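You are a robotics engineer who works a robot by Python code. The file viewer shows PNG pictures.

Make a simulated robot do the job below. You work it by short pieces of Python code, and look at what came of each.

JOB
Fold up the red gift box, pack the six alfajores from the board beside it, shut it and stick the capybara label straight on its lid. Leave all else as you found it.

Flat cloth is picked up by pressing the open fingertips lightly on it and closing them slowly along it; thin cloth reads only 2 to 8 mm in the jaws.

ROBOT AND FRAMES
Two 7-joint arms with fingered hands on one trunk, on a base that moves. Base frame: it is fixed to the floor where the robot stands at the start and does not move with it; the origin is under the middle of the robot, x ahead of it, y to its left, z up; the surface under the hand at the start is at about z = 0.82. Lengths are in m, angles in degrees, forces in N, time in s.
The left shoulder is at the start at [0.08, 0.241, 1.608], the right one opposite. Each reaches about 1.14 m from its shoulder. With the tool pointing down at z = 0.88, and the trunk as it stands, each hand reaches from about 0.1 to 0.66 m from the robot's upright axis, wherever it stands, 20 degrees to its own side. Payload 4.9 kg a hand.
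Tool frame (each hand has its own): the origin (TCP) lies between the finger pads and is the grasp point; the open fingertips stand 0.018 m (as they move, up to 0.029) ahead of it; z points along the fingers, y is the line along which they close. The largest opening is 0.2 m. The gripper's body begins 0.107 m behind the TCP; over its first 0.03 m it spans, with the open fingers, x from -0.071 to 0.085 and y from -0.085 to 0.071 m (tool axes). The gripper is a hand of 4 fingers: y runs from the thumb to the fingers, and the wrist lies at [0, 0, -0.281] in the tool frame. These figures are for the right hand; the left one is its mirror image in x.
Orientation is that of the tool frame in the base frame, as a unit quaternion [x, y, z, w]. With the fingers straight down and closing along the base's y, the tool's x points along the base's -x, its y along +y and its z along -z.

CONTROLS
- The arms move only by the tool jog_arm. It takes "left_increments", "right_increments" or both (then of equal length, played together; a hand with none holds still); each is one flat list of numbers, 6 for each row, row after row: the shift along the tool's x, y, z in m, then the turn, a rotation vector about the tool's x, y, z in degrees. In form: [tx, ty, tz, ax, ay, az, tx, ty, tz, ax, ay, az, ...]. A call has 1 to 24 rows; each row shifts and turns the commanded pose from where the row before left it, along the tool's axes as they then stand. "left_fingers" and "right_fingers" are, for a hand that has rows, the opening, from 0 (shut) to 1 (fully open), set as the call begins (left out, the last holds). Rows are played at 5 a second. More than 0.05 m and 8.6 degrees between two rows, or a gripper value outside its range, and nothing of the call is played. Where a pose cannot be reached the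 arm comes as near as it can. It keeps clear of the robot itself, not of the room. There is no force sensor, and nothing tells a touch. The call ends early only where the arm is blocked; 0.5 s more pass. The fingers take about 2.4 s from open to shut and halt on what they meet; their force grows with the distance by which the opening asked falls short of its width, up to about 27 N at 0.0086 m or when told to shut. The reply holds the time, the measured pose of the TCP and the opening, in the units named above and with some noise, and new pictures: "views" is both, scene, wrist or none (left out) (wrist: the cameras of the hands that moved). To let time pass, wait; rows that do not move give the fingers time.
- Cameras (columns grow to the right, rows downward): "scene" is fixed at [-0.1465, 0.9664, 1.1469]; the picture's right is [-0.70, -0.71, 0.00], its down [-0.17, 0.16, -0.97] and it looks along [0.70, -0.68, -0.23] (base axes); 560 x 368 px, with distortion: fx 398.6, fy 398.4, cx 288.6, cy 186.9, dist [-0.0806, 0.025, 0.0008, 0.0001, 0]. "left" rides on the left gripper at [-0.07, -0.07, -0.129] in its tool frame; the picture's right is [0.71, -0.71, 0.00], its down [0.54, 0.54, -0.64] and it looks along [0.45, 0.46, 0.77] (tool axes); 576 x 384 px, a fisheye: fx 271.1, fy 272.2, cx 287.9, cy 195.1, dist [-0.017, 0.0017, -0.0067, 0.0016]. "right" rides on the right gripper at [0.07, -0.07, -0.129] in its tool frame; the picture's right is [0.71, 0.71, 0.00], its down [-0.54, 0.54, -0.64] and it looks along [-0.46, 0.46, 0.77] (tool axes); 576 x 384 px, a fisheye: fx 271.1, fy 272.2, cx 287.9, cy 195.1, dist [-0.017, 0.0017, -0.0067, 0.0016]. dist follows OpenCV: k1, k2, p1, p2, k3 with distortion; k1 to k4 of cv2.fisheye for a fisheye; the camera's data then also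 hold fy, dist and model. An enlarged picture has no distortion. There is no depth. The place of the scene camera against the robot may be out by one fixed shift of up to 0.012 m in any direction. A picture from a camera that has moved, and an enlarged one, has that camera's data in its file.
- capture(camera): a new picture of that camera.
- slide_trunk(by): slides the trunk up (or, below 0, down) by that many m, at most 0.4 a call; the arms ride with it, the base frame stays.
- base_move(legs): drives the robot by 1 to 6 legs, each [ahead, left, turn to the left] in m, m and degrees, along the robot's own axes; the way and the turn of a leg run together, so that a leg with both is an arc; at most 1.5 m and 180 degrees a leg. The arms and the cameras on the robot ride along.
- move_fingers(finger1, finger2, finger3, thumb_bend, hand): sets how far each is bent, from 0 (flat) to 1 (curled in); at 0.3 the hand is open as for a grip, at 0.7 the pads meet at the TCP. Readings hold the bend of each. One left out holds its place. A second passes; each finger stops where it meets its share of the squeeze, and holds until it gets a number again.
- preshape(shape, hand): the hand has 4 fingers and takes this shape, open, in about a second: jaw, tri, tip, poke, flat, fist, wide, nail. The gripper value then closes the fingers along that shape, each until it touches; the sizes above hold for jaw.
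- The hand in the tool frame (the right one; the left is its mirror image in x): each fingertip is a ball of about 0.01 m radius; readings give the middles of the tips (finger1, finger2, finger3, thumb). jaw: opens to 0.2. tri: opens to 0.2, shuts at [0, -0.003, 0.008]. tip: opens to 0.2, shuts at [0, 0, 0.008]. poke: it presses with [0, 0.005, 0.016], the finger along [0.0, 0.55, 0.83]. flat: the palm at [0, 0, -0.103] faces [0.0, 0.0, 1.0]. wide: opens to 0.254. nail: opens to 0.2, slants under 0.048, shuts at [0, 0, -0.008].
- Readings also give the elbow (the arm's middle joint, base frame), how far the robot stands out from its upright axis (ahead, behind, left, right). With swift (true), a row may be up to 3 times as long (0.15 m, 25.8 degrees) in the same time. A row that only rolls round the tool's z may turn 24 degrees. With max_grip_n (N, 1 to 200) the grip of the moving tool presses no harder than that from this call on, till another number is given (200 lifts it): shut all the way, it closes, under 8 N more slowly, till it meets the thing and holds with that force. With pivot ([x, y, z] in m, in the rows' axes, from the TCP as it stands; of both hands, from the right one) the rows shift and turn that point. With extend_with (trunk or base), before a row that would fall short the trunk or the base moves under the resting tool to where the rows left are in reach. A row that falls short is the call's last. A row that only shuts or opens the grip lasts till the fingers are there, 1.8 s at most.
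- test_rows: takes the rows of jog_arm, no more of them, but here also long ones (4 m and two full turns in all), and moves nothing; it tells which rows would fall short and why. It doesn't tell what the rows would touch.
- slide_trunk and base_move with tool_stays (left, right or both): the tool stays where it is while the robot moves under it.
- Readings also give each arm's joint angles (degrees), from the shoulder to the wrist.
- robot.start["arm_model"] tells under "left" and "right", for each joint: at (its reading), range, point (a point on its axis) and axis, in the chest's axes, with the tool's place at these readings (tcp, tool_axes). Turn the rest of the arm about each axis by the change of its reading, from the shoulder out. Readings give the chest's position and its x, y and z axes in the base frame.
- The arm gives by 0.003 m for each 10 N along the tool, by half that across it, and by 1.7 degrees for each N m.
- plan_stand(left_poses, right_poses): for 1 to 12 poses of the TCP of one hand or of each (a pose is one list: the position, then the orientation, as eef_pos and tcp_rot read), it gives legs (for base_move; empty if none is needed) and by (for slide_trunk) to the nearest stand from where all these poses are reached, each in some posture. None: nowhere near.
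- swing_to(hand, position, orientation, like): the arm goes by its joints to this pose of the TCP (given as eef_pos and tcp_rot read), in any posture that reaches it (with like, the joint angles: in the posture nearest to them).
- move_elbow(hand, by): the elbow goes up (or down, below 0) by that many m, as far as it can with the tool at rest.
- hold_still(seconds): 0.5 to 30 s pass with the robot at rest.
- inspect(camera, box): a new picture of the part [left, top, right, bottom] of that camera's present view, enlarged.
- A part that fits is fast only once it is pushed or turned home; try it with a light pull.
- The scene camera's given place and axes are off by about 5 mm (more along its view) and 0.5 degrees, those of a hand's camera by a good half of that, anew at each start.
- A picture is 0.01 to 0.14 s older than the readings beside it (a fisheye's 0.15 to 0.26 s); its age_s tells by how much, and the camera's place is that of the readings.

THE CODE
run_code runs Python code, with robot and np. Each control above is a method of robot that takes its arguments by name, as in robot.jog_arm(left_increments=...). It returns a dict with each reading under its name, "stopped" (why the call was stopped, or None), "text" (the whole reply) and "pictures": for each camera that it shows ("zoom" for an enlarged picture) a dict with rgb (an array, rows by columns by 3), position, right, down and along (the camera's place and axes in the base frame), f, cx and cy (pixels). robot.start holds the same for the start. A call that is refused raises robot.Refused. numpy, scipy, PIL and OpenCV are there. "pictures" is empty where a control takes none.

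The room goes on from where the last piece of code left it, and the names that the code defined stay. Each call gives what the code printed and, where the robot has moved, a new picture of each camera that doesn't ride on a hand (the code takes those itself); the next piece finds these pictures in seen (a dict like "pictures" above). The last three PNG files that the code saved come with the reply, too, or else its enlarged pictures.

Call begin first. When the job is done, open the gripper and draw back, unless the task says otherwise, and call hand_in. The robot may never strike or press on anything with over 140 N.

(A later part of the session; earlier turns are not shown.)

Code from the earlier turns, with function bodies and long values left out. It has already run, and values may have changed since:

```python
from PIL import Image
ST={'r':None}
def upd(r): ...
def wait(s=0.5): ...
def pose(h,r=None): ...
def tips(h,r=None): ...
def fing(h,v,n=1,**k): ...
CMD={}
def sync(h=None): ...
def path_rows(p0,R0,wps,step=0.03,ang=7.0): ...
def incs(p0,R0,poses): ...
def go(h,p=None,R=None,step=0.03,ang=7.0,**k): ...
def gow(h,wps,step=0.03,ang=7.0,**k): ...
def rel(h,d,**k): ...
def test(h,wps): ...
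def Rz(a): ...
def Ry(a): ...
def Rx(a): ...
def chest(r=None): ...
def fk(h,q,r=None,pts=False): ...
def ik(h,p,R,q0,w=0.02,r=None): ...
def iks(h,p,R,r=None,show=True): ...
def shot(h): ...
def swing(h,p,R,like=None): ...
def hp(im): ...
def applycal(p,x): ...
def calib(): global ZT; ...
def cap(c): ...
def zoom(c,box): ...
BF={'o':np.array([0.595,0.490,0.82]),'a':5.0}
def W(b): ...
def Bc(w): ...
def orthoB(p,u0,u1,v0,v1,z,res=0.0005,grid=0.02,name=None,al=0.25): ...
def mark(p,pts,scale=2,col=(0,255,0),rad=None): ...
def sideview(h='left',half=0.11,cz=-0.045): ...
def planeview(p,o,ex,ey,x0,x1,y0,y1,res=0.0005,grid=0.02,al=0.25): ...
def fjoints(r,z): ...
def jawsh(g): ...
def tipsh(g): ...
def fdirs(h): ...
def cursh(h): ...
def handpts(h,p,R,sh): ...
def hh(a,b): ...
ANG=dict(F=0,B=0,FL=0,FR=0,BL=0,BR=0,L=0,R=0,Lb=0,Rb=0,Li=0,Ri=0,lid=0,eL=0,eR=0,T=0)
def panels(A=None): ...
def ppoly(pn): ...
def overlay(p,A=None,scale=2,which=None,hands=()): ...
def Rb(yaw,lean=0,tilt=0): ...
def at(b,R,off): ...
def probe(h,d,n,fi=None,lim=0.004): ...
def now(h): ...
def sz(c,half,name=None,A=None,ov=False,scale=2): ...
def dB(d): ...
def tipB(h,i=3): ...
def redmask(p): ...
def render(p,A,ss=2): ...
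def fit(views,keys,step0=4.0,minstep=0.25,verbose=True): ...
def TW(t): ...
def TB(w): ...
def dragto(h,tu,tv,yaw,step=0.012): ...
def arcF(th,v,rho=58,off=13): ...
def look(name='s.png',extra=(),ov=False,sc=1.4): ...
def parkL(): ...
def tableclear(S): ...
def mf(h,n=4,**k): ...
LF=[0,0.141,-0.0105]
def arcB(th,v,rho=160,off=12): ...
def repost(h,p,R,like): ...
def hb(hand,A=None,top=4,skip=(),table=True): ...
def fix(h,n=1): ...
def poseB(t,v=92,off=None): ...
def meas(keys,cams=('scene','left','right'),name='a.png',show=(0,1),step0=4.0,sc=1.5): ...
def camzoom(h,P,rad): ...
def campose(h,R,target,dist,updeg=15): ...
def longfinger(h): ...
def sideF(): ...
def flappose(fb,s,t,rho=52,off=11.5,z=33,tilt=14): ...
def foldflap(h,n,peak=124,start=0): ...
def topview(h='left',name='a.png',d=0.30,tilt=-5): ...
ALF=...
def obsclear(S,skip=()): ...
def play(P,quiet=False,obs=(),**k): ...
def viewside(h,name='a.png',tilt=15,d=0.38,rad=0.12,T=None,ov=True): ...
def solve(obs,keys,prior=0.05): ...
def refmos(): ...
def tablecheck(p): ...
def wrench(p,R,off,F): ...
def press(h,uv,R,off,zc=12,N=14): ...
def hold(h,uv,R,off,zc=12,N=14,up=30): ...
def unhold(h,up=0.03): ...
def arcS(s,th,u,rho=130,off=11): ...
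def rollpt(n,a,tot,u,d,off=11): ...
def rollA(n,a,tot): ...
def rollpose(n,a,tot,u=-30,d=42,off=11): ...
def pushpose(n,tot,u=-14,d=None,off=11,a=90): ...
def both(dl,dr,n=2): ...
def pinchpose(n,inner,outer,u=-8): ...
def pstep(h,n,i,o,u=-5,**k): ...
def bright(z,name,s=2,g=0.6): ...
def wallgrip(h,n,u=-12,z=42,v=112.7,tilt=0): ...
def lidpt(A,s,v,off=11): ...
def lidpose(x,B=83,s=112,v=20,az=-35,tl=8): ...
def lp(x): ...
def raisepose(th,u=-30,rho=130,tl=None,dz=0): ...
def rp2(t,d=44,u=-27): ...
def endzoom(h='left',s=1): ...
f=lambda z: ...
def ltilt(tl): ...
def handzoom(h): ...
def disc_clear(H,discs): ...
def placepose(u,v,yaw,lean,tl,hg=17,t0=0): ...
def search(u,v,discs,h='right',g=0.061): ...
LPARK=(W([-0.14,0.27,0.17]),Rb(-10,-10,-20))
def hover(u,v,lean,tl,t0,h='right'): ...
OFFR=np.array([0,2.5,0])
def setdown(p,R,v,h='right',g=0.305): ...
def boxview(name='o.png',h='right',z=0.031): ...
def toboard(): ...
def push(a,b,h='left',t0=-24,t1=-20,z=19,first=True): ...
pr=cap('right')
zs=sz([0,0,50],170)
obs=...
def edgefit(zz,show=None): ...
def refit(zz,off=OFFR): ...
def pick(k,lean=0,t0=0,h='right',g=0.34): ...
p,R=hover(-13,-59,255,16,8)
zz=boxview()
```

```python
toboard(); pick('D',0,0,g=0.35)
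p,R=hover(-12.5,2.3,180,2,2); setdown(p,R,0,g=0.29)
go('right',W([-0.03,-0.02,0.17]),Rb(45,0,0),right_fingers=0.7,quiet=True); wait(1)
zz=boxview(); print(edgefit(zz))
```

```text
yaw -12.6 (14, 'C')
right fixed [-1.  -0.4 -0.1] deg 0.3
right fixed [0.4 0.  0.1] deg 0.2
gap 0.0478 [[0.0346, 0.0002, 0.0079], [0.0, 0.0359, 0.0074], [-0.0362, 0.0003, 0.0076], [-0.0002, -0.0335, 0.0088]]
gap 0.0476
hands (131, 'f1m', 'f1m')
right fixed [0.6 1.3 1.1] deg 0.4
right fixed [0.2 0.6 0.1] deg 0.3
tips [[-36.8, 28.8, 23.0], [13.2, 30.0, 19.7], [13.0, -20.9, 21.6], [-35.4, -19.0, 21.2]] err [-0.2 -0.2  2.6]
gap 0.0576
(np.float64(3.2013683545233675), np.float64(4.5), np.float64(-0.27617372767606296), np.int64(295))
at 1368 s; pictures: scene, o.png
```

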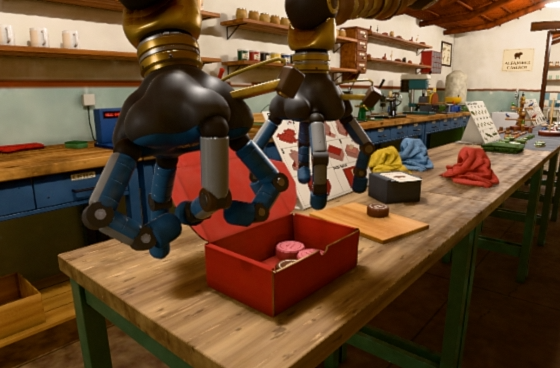

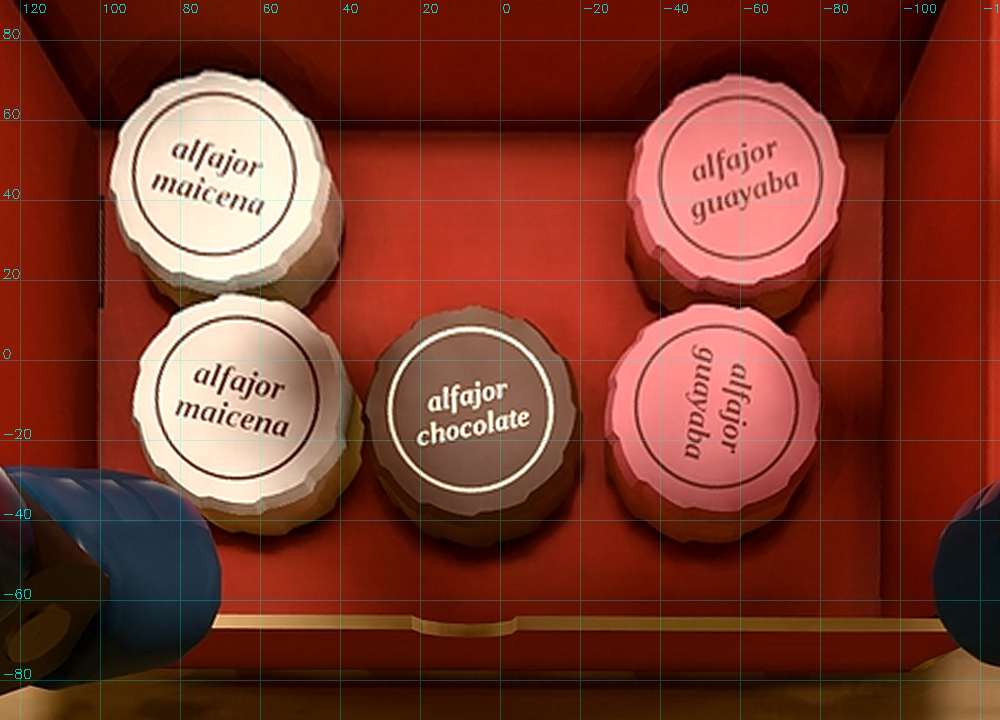

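```python
refit(zz)
go('right',W([-0.02,-0.27,0.16]),Rb(35,0,0),quiet=True)
print([hb(handpts('left',at([u,3,19],Rb(0,0,t),LF),Rb(0,0,t),'long'),None,2) for u,t in ((-56,-31),(9,-27))])
push((-56,2.5),(9,2),t0=-31,t1=-27)
go('left',*LPARK,quiet=True)
go('right',W([-0.03,-0.02,0.17]),Rb(45,0,0),quiet=True); wait(.6)
zz=boxview(); print(edgefit(zz))
```

```text
shift u 3.2 v 4.5 yaw -0.28 n 295
[[(6, 'floor', 'f2t'), (7, 'F', 'f2m')], [(6, 'floor', 'f2t'), (9, 'table', '')]]
left fixed [-0.4  1.5  0.2] deg 0.3
start [-58.2   2.8  20.5]
end [ 6.9  3.  20.5]
(np.float64(0.8823089440722356), np.float64(1.875), np.float64(-0.10753796583988691), np.int64(458))
at 1386 s; pictures: scene, o.png
```

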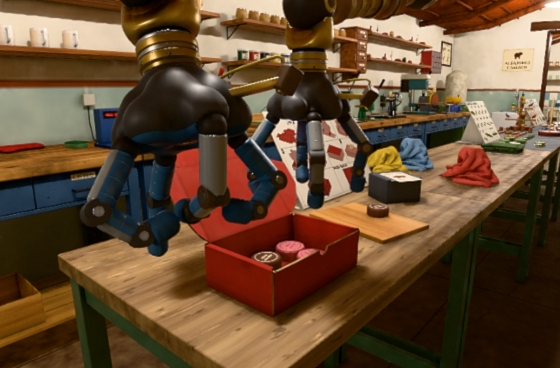

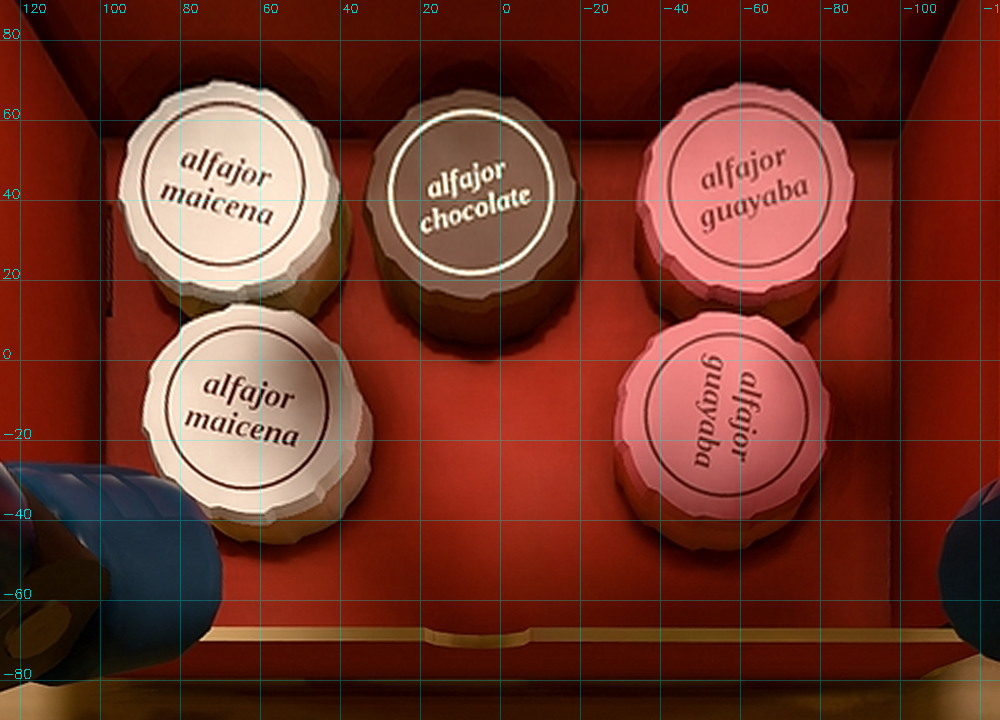

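```python
toboard(); pick('C',180,3,g=0.35)
p,R=hover(-15.5,0.7,180,5,3); setdown(p,R,0,g=0.29)
go('right',W([-0.03,-0.02,0.17]),Rb(45,0,0),right_fingers=0.8,quiet=True); wait(1)
zz=boxview(); print(edgefit(zz))
```

```text
yaw -12.6 (51, 'disp')
right fixed [-0.2  0.7  1.9] deg 0.1
gap 0.0503 [[0.0342, 0.0, 0.0073], [0.0, 0.0354, 0.0084], [-0.0352, -0.0002, 0.0082], [0.0003, -0.0356, 0.0075]]
gap 0.051
hands (131, 'f1m', 'f1m')
right fixed [2.  0.3 1.4] deg 0.6
right fixed [ 0.  -1.   0.1] deg 0.1
tips [[-39.0, 26.5, 22.5], [8.7, 27.5, 18.3], [9.4, -22.3, 18.8], [-40.5, -22.3, 23.9]] err [ 0.3 -0.5  0.7]
gap 0.0572
(np.float64(1.761045638171666), np.float64(1.0), np.float64(-1.9469790491563288e-14), np.int64(129))
at 1415 s; pictures: scene, o.png
```

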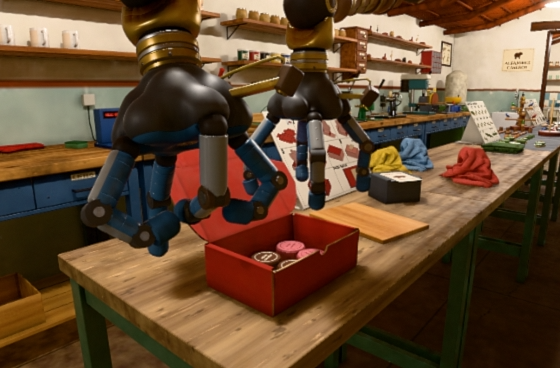

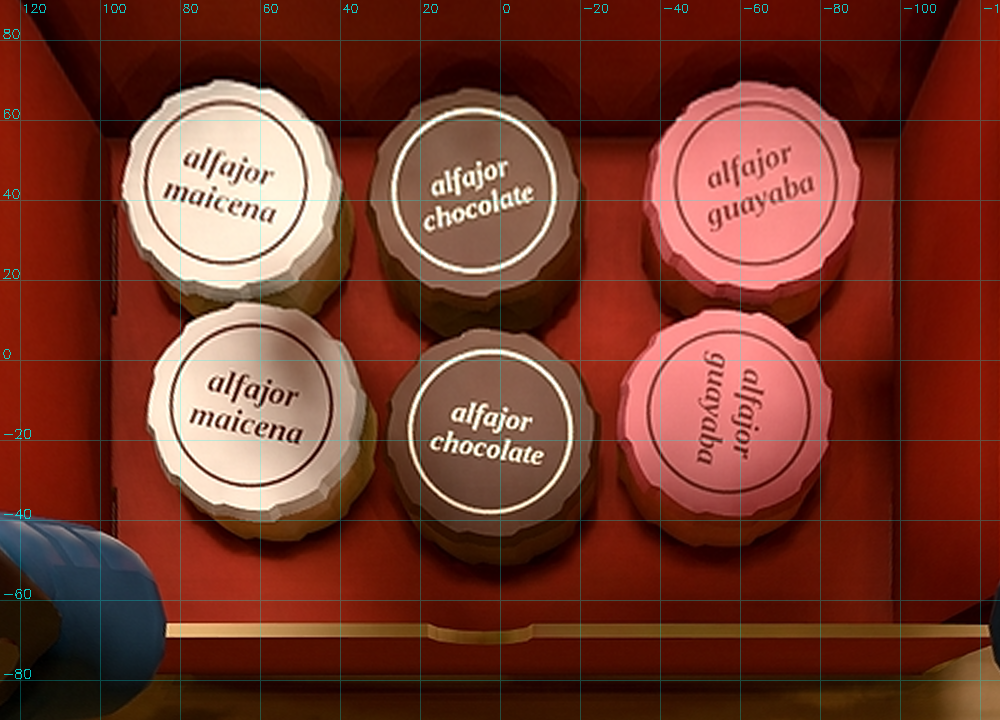

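```python
refit(zz)
go('left',W([-0.16,0.36,0.26]),Rb(-10,-10,-10),quiet=True)
RV=Rb(45,0,30); pv=campose('right',RV,W([0.12,0,0.15]),0.38,14); print(np.round(Bc(pv)*1000)); go('right',pv,RV,right_fingers=1.0); wait(1)
zr=camzoom('right',W([0.12,0,0.15]),0.2); zs=sz([90,0,130],260)
Image.fromarray(overlay(zr,None,2)).save('r.png'); Image.fromarray(overlay(zs,None,2)).save('s.png')
```

```text
shift u 1.8 v 1.0 yaw -0.00 n 129
[-46.   0. 300.]
right at [0.2799 0.5081 1.1235] err mm [-0.9 -0.1  3.8] deg 0.5
at 1420 s; pictures: scene, r.png, s.png
```

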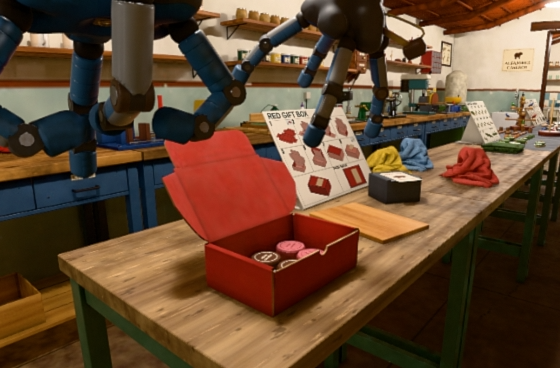

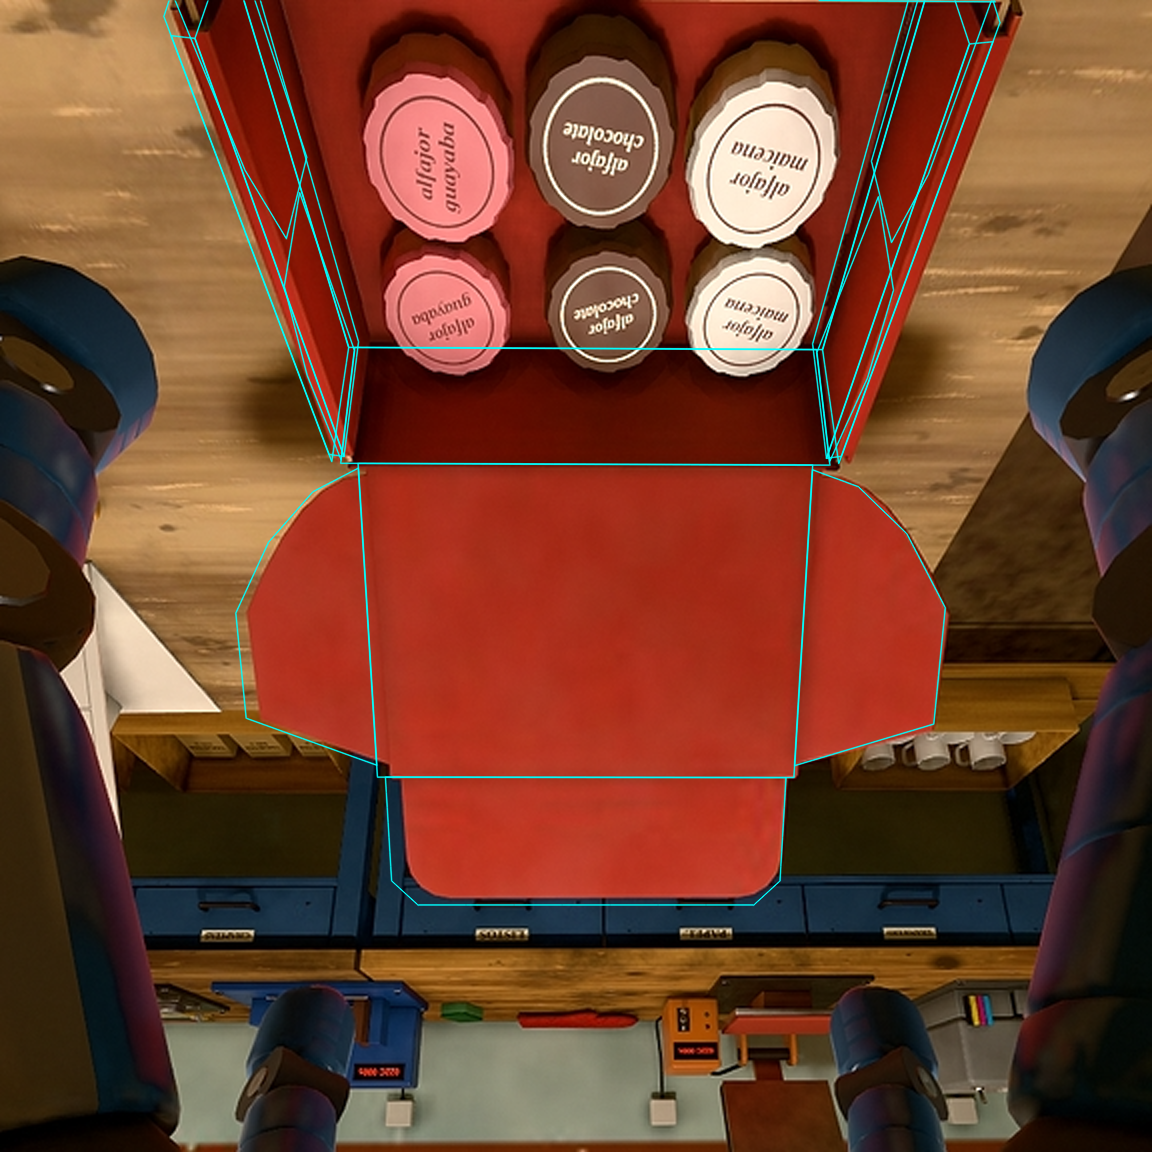

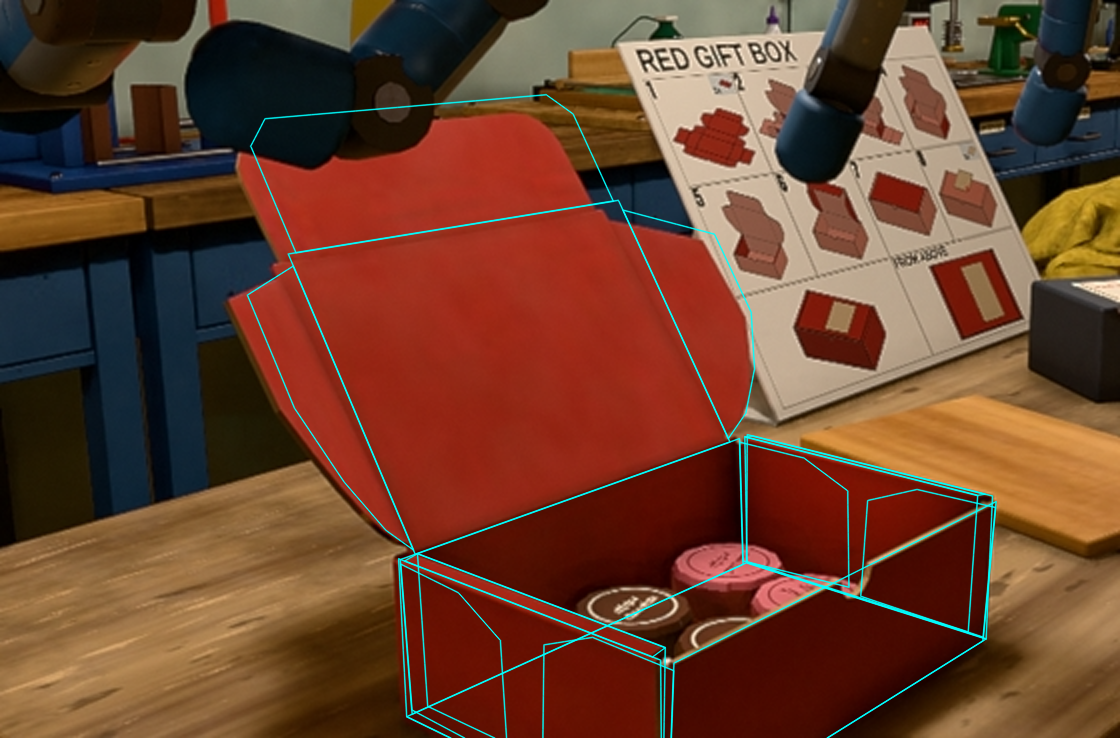

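```python
obs=[(zr,2,'lid',(291,-105),(390,777)),(zr,2,'lid',(291,105),(797,777)),(zr,2,'eR',(262,-169),(259,716)),(zr,2,'eL',(262,169),(933,731)),(zr,2,'B',(146,-113),(349,465)),(zr,2,'B',(146,113),(838,467)),
(zs,2,'lid',(291,105),(274,264)),(zs,2,'lid',(291,-105),(603,211)),(zs,2,'eL',(262,169),(226,301)),(zs,2,'eR',(262,-169),(697,240)),(zs,2,'F',(-147,113),(672,663)),(zs,2,'F',(-147,-113),(992,501))]
solve(obs,['u','v','a','lid','eL','eR','B'])
def ppt(k,A,x,y,off):
    R,t,_=panels(A)[k]; return (R.apply(np.array([x,y,off])/1000)+t)*1000
def lidgrip(h,lid,tl,v,s=124):
    sg=1 if h=='right' else -1; R=Rb(45*sg,180,tl); return at(ppt('lid',{'lid':lid},146+s,v,0),R,[0,0,0.004]),R
def earpose(n,e,lid,s=88,w=46,az0=128,az1=98,tl=0):
    sg=1 if n=='L' else -1; az=-sg*np.interp(e,[0,120],[az0,az1]); R=Rb(az,az,tl)
    return at(ppt('e'+n,{'lid':lid,'e'+n:e},146+s,sg*(105+w),-11.5),R,LF),R
LID=-8
pg,Rg=lidgrip('left',LID,8,25); HG=handpts('left',pg,Rg,jawsh(0.004))
print(np.round(pg,3),test('left',[(pg,Rg)]))
for tl in (0,12):
  for e in (-15,0,30,60,90,105,120):
    p,R=earpose('R',e,LID,tl=tl); H=handpts('right',p,R,'long')
    print(tl,e,np.round(p,3),hb(H,{'lid':LID,'eR':max(e,0)},3),hh(H,HG),obsclear(H[0]))
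  print(test('right',[earpose('R',e,LID,tl=tl) for e in (-15,30,90,120)])[:300])
```

```text
box [0.3262 0.515  0.82  ] yaw 5.60 {'lid': -33.4, 'eL': 34.6, 'eR': -2.9, 'B': 86.6} res [-1, -2, -2, -2, 2, 2, 0, -4, -1, 1, -3, -1, -3, 0, -1, -3, 0, 0, 2, 1, -1, 2, 0, 1]
[0.428 0.55  1.018] every row is in reach
left fingertips at the last pose, as now bent (base frame): [[0.411, 0.525, 1.061], [0.535, 0.463, 1.016], [0.453, 0.578, 1.055], [0.459, 0.53, 1.064]]
0 -15 [0.556 0.279 0.964] [(9, 'eR', 'f2d'), (35, 'lid', 'f2d'), (53, 'T', 'f2d')] (133, 'f2d', 'f2m') (82, 'card')
0 0 [0.546 0.273 0.966] [(-3, 'eR', 'f2d'), (35, 'lid', 'f2d'), (54, 'T', 'f2d')] (138, 'f2d', 'f2m') (90, 'card')
0 30 [0.507 0.259 0.971] [(-2, 'eR', 'f2d'), (35, 'lid', 'f2t'), (54, 'T', 'f2d')] (137, 'f2d', 'f1m') (117, 'card')
0 60 [0.47  0.26  0.975] [(-1, 'eR', 'f2d'), (35, 'lid', 'f2d'), (53, 'T', 'f2d')] (124, 'f2d', 'f1m') (136, 'card')
0 90 [0.44  0.273 0.977] [(0, 'eR', 'f2t'), (35, 'lid', 'f2d'), (50, 'T', 'f2m')] (106, 'f2d', 'f1m') (157, 'card')
0 105 [0.428 0.282 0.978] [(-1, 'eR', 'f2t'), (34, 'lid', 'f2d'), (47, 'T', 'f2m')] (95, 'f2d', 'f1m') (162, 'board')
0 120 [0.42  0.292 0.977] [(-1, 'eR', 'f2t'), (32, 'lid', 'f2d'), (43, 'T', 'f2m')] (85, 'f2d', 'f1m') (163, 'board')
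every row is in reach
right fingertips at the last pose, as now bent (base frame): [[0.312, 0.266, 0.968], [0.393, 0.398, 0.969], [0.526, 0.317, 0.969], [0.445, 0.185, 0.968]]
12 -15 [0.553 0.283 0.935] [(10, 'eR', 'f2d'), (35, 'lid', 'f2t'), (57, 'T', 'f2d')] (136, 'f2d', 'f2m') (54, 'card')
12 0 [0.542 0.277 0.937] [(-2, 'eR', 'f2d'), (35, 'lid', 'f2t'), (57, 'T', 'f2d')] (141, 'f2d', 'f2m') (62, 'card')
12 30 [0.504 0.264 0.942] [(-1, 'eR', 'f2t'), (35, 'lid', 'f2t'), (57, 'T', 'f2d')] (140, 'f2d', 'f1m') (94, 'card')
12 60 [0.468 0.265 0.946] [(0, 'eR', 'f2t'), (35, 'lid', 'f2t'), (56, 'T', 'f2d')] (127, 'f2d', 'f1m') (121, 'card')
12 90 [0.438 0.277 0.948] [(0, 'eR', 'f2t'), (34, 'lid', 'f2d'), (52, 'T', 'f2d')] (109, 'f2d', 'f1m') (132, 'board')
12 105 [0.427 0.287 0.948] [(-1, 'eR', 'f2t'), (34, 'lid', 'f2d'), (49, 'T', 'f2m')] (99, 'f2d', 'f1m') (133, 'board')
12 120 [0.419 0.297 0.948] [(-1, 'eR', 'f2t'), (32, 'lid', 'f2d'), (45, 'T', 'f2m')] (89, 'f2d', 'f1m') (134, 'board')
every row is in reach
right fingertips at the last pose, as now bent (base frame): [[0.31, 0.273, 0.94], [0.392, 0.403, 0.963], [0.524, 0.324, 0.94], [0.442, 0.194, 0.916]]
at 1420 s; pictures: scene
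```

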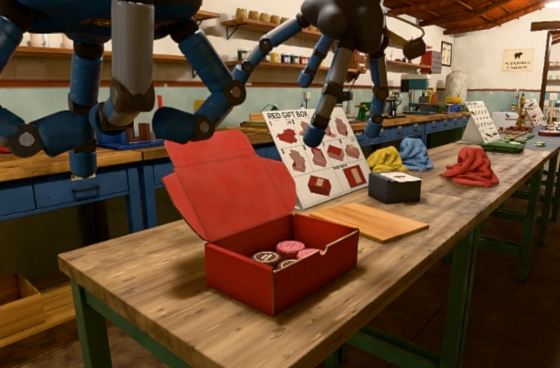

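```python
go('right',W([0.05,-0.30,0.24]),Rb(100,100,0),quiet=True); longfinger('right')
upd(robot.preshape(shape='jaw',hand='left')); fing('left',0.5,6); wait(.6)
def gripway(h,v,l0=-33):
    return [lidgrip(h,l0+8,10,v,s=265),lidgrip(h,l0,18,v,s=232),lidgrip(h,l0+2,18,v,s=190),lidgrip(h,-18,14,v,s=160),lidgrip(h,LID,10,v,s=124)]
wl=gripway('left',25); pre0=(W([0.0,0.10,0.36]),wl[0][1])
print(test('left',[pre0]+wl))
for p,R in wl: print(np.round(Bc(p)*1000),hb(handpts('left',p,R,jawsh(0.1)),None,3),hh(handpts('left',p,R,jawsh(0.1)),now('right')))
```

```text
right 4 [0.75, 0.25, 0.75, 0.82] [[0.0337, -0.0001, -0.0377], [0.0, 0.1181, -0.0021], [-0.0338, 0.0003, -0.0379], [0.0001, -0.0001, 0.0082]]
right 3 [0.75, 0.02, 0.75, 1.0] [[0.0337, -0.0001, -0.0377], [-0.0003, 0.1402, -0.0102], [-0.0338, 0.0003, -0.0379], [0.0, 0.0355, -0.0494]]
every row is in reach
left fingertips at the last pose, as now bent (base frame): [[0.389, 0.505, 1.018], [0.471, 0.513, 1.004], [0.463, 0.597, 1.004], [0.38, 0.589, 1.018]]
[206.  25. 309.] [(54, 'T', 'f2t'), (108, 'lid', 'f1t'), (119, 'eL', 'f4t')] (181, 'f1d', 'f2d')
[218.  25. 263.] [(28, 'T', 'f1t'), (68, 'lid', 'f1t'), (82, 'eL', 'f4t')] (183, 'f1d', 'f2d')
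[188.  25. 233.] [(19, 'T', 'f2d'), (42, 'lid', 'f4t'), (57, 'eL', 'f4t')] (160, 'f1m', 'f2d')
[139.  25. 225.] [(-12, 'T', 'f2d'), (10, 'lid', 'f2t'), (35, 'eL', 'f3t')] (128, 'f1m', 'f2d')
[104.  25. 198.] [(0, 'lid', 'f3d'), (1, 'T', 'f2d'), (22, 'eL', 'f3d')] (112, 'f1m', 'f2t')
at 1439 s; pictures: scene
```

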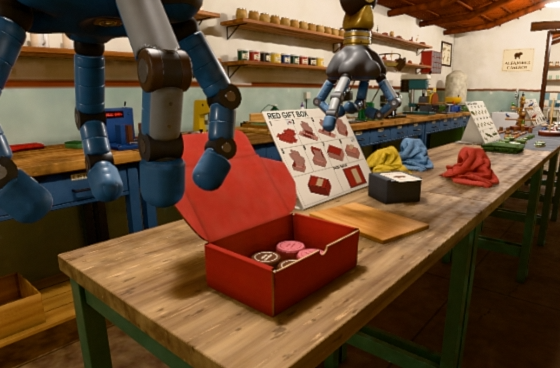

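```python
gow('left',[pre0]+wl[:3])
gow('left',wl[3:],step=0.012,allow='all'); fix('left')
fing('left',0.0,3,max_grip_n=20); wait(.5)
print(np.round(Bc(tips('left'))*1000,1).tolist(),ST['r']['left_finger_gap'])
ANG['lid']=LID
zs=sz([70,0,130],260,'s.png',ov=True)
```

```text
left at [0.5102 0.5598 1.055 ] err mm [-0.4  1.6  2. ] deg 0.3
left at [0.4272 0.5522 1.0187] err mm [-0.5  2.1  0.8] deg 0.2
left fixed [ 0.4 -0.6 -0.6] deg 0.2
[[104.0, 9.3, 185.7], [123.9, 3.9, 192.0], [124.5, 42.5, 191.6], [103.0, 22.2, 189.5]] 0.0108
at 1454 s; pictures: scene, s.png
```

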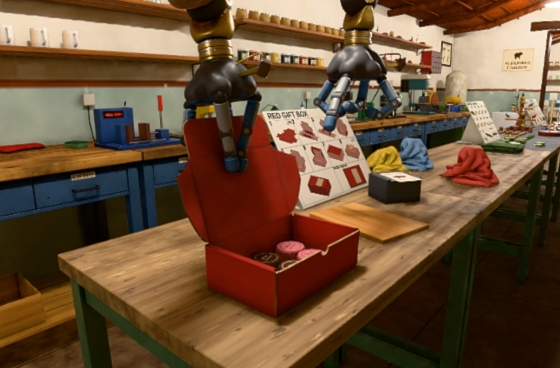

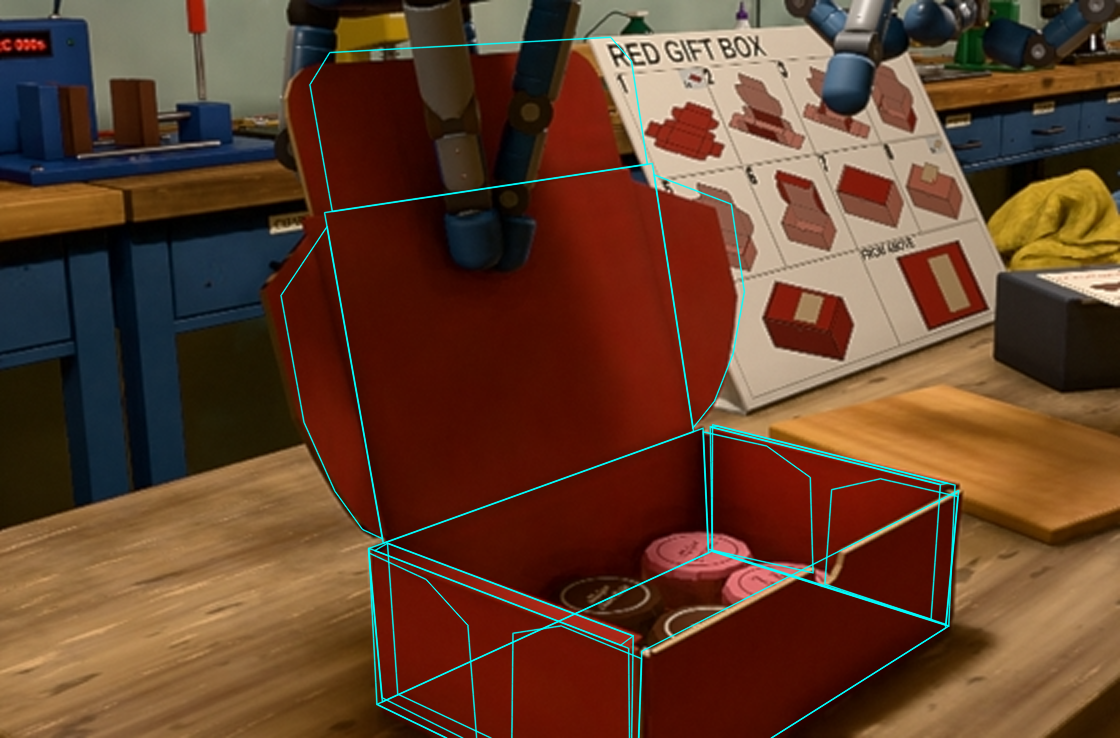

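```python
LIDH=-12.5; ANG['lid']=LIDH
def ep(n,e,**k): return earpose(n,e,LIDH,tl=8,**k)
p,R=ep('R',-25); gow('right',[(p+dB([15,-50,60]),R),(p+dB([5,-25,0]),R),(p,R)]); fix('right')
gow('right',[ep('R',e) for e in range(-15,124,6)],step=0.008,ang=3,allow='all')
p1=cap('left'); z1=sz([70,-60,130],200)
gow('right',[ep('R',e) for e in range(117,62,-6)],step=0.01,ang=3,allow='all'); wait(.6)
p2=cap('left'); z2=sz([70,-60,130],200)
Image.fromarray(np.hstack([overlay(p1,{'eR':123},2)[:,:700],overlay(p2,{'eR':88},2)[:,:700]])).save('l.png')
Image.fromarray(np.hstack([overlay(z1,{'eR':123},1.3),overlay(z2,{'eR':88},1.3)])).save('s.png')
```

```text
right at [0.5649 0.2884 0.9392] err mm [-1.8  1.7  0.4] deg 0.3
right fixed [ 2.1 -1.2  1. ] deg 0.3
right at [0.4272 0.2958 0.9595] err mm [-0.1 -1.6  0.2] deg 0.7
right at [0.4741 0.262  0.9576] err mm [ 1.5 -2.1  0.8] deg 0.1
at 1469 s; pictures: scene, l.png, s.png
```

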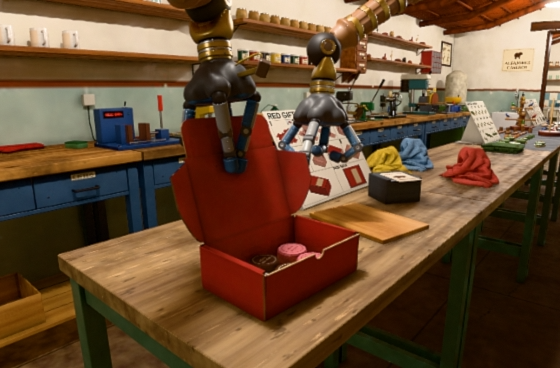

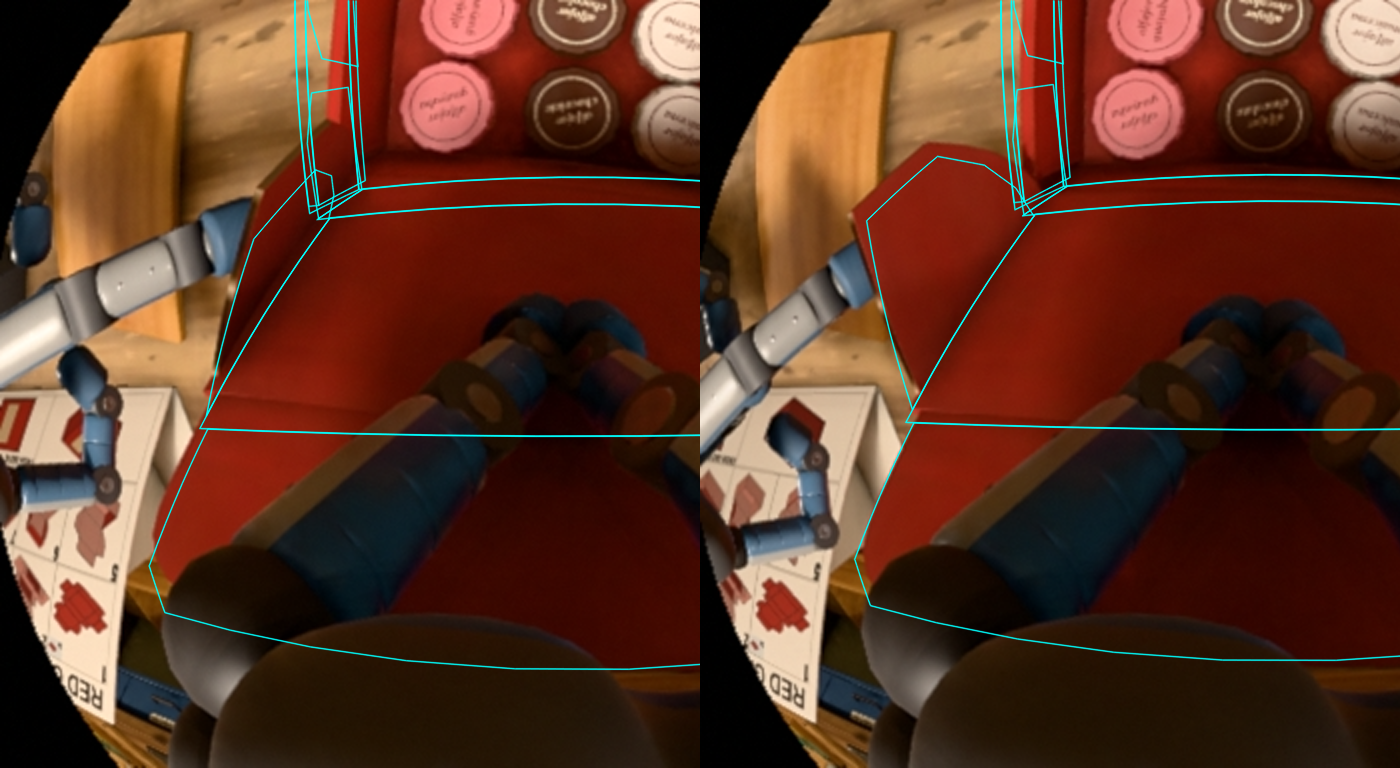

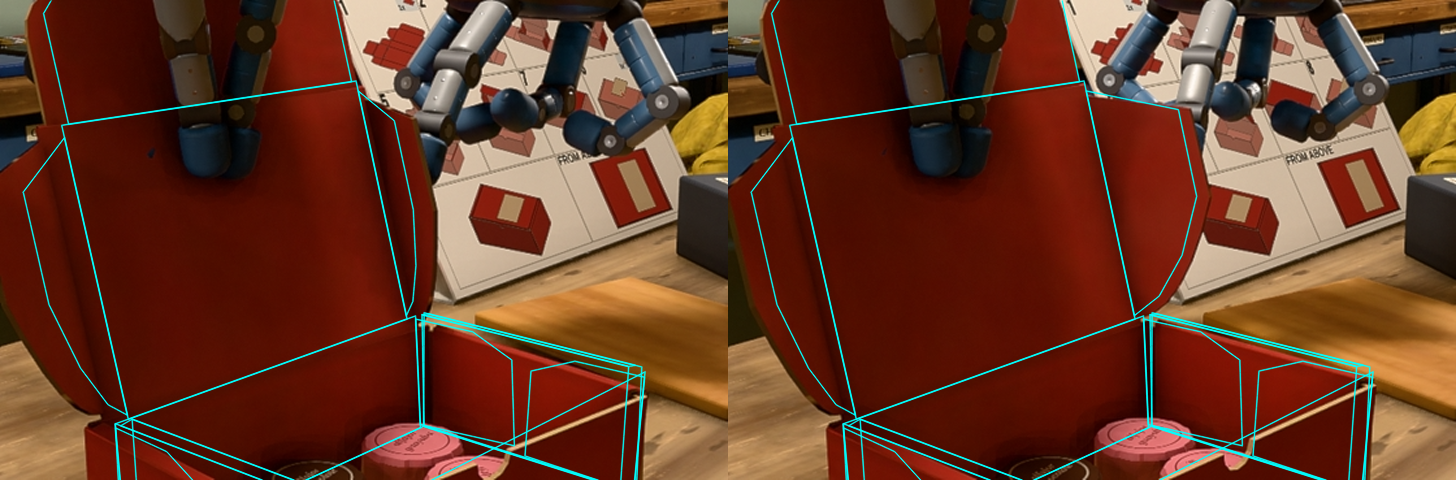

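```python
pl=cap('left'); zs=sz([40,0,110],230)
Image.fromarray(overlay(pl,{'eR':80},2)).save('l.png'); Image.fromarray(overlay(zs,{'eR':80},2)).save('s.png')
print(np.round(Bc(tips('left'))*1000,1).tolist())
```

```text
[[102.1, 13.3, 184.1], [121.8, 9.6, 192.1], [123.4, 49.4, 189.2], [101.7, 25.5, 187.6]]
at 1469 s; pictures: l.png, s.png
```

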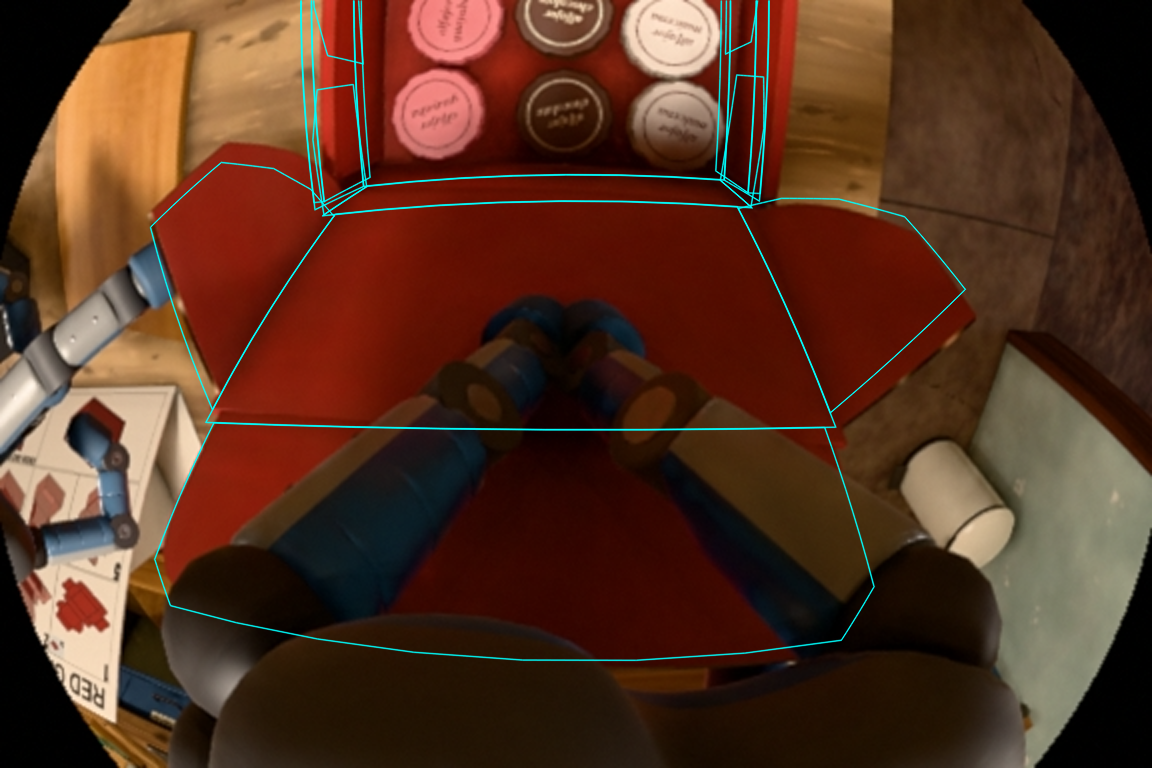

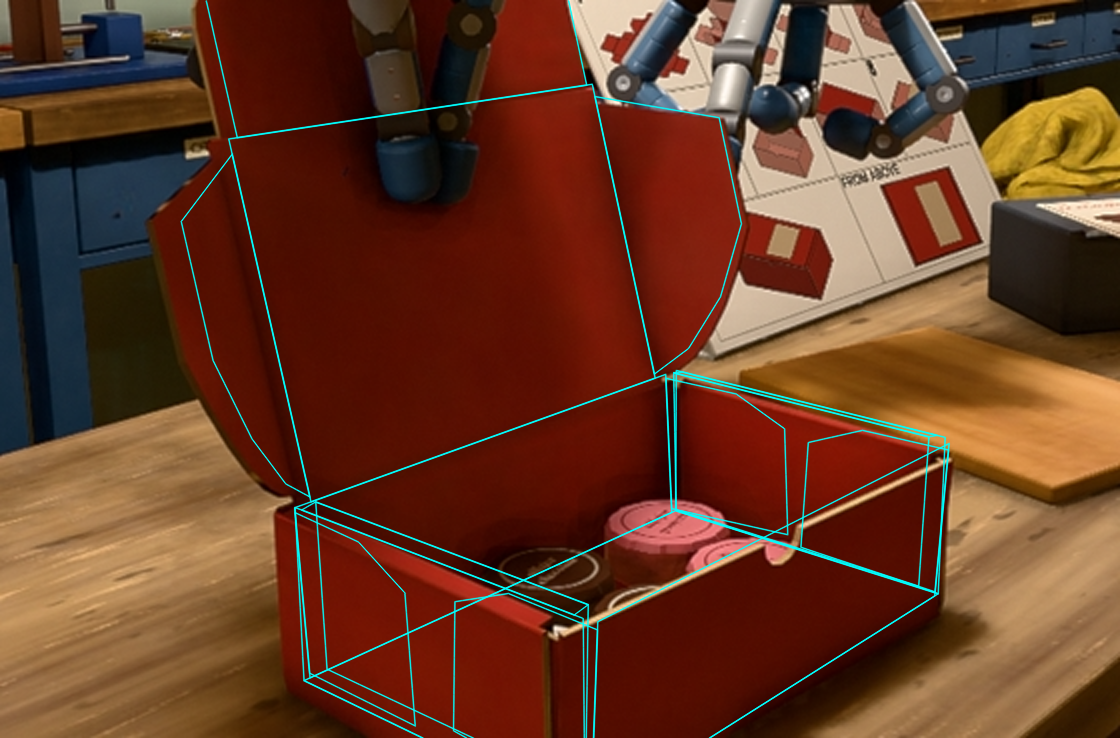

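```python
ANG['eR']=80
obs=[(pl,2,'eR',(262,-169),(150,215)),(pl,2,'eR',(212,-169),(226,143)),(pl,2,'lid',(291,-105),(216,411)),(pl,2,'lid',(291,105),(846,445)),(pl,2,'eL',(262,169),(975,317)),
(zs,2,'lid',(291,105),(210,143)),(zs,2,'lid',(291,-105),(592,90)),(zs,2,'eL',(262,169),(148,222)),(zs,2,'F',(-147,113),(558,634)),(zs,2,'F',(-147,-113),(950,459)),(zs,2,'L',(76.5,190),(277,513)),(zs,2,'eR',(212,-169),(749,225))]
solve(obs,['u','v','a','lid','eL','eR','B'])
Image.fromarray(overlay(pl,None,2)).save('l.png')
```

```text
box [0.3204 0.5267 0.82  ] yaw 2.47 {'lid': -14.3, 'eL': 34.4, 'eR': 74.0, 'B': 86.2} res [2, -2, -2, 3, -1, -3, -4, -4, -2, -2, -3, 0, -1, -1, -2, -1, 2, 3, 1, 0, -4, -5, -2, -1]
at 1469 s; pictures: l.png
```

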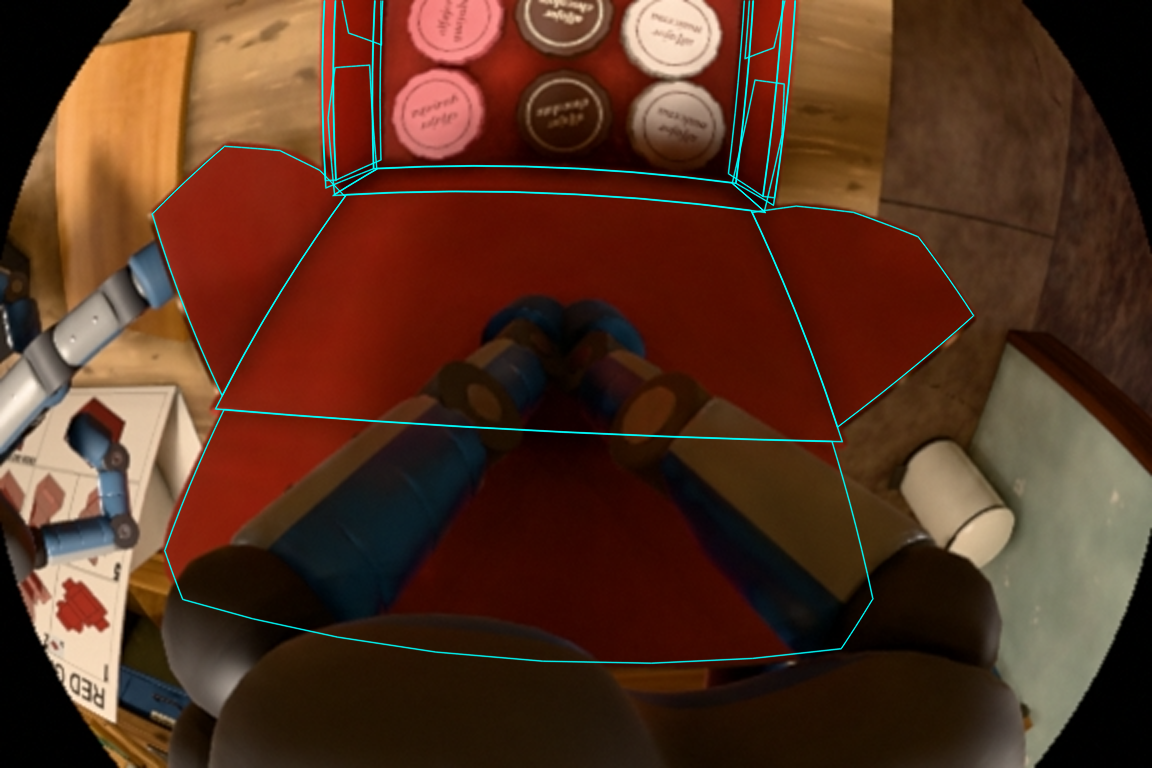

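```python
LIDH=ANG['lid']
go('left',CMD['left'][0]+CMD['left'][1].apply([0,0,0.003]),None,allow='all',chk=False)
gow('right',[ep('R',e) for e in range(66,130,6)],step=0.008,ang=3,allow='all')
p1=cap('left')
gow('right',[ep('R',e) for e in range(120,62,-6)],step=0.01,ang=3,allow='all'); wait(.6)
pl=cap('left'); zs=sz([40,0,110],230)
Image.fromarray(overlay(p1,{'eR':121},2)).save('a.png'); Image.fromarray(overlay(pl,{'eR':88},2)).save('l.png'); Image.fromarray(overlay(zs,{'eR':88},2)).save('s.png')
```

```text
left at [0.4267 0.5508 1.0162] err mm [-0.4  0.8  1.3] deg 0.2
right at [0.4143 0.3038 0.9599] err mm [-0.3 -2.7  0.3] deg 0.5
right at [0.4555 0.2669 0.959 ] err mm [ 1.6 -2.5  1.4] deg 0.5
at 1475 s; pictures: scene, a.png, l.png, s.png
```

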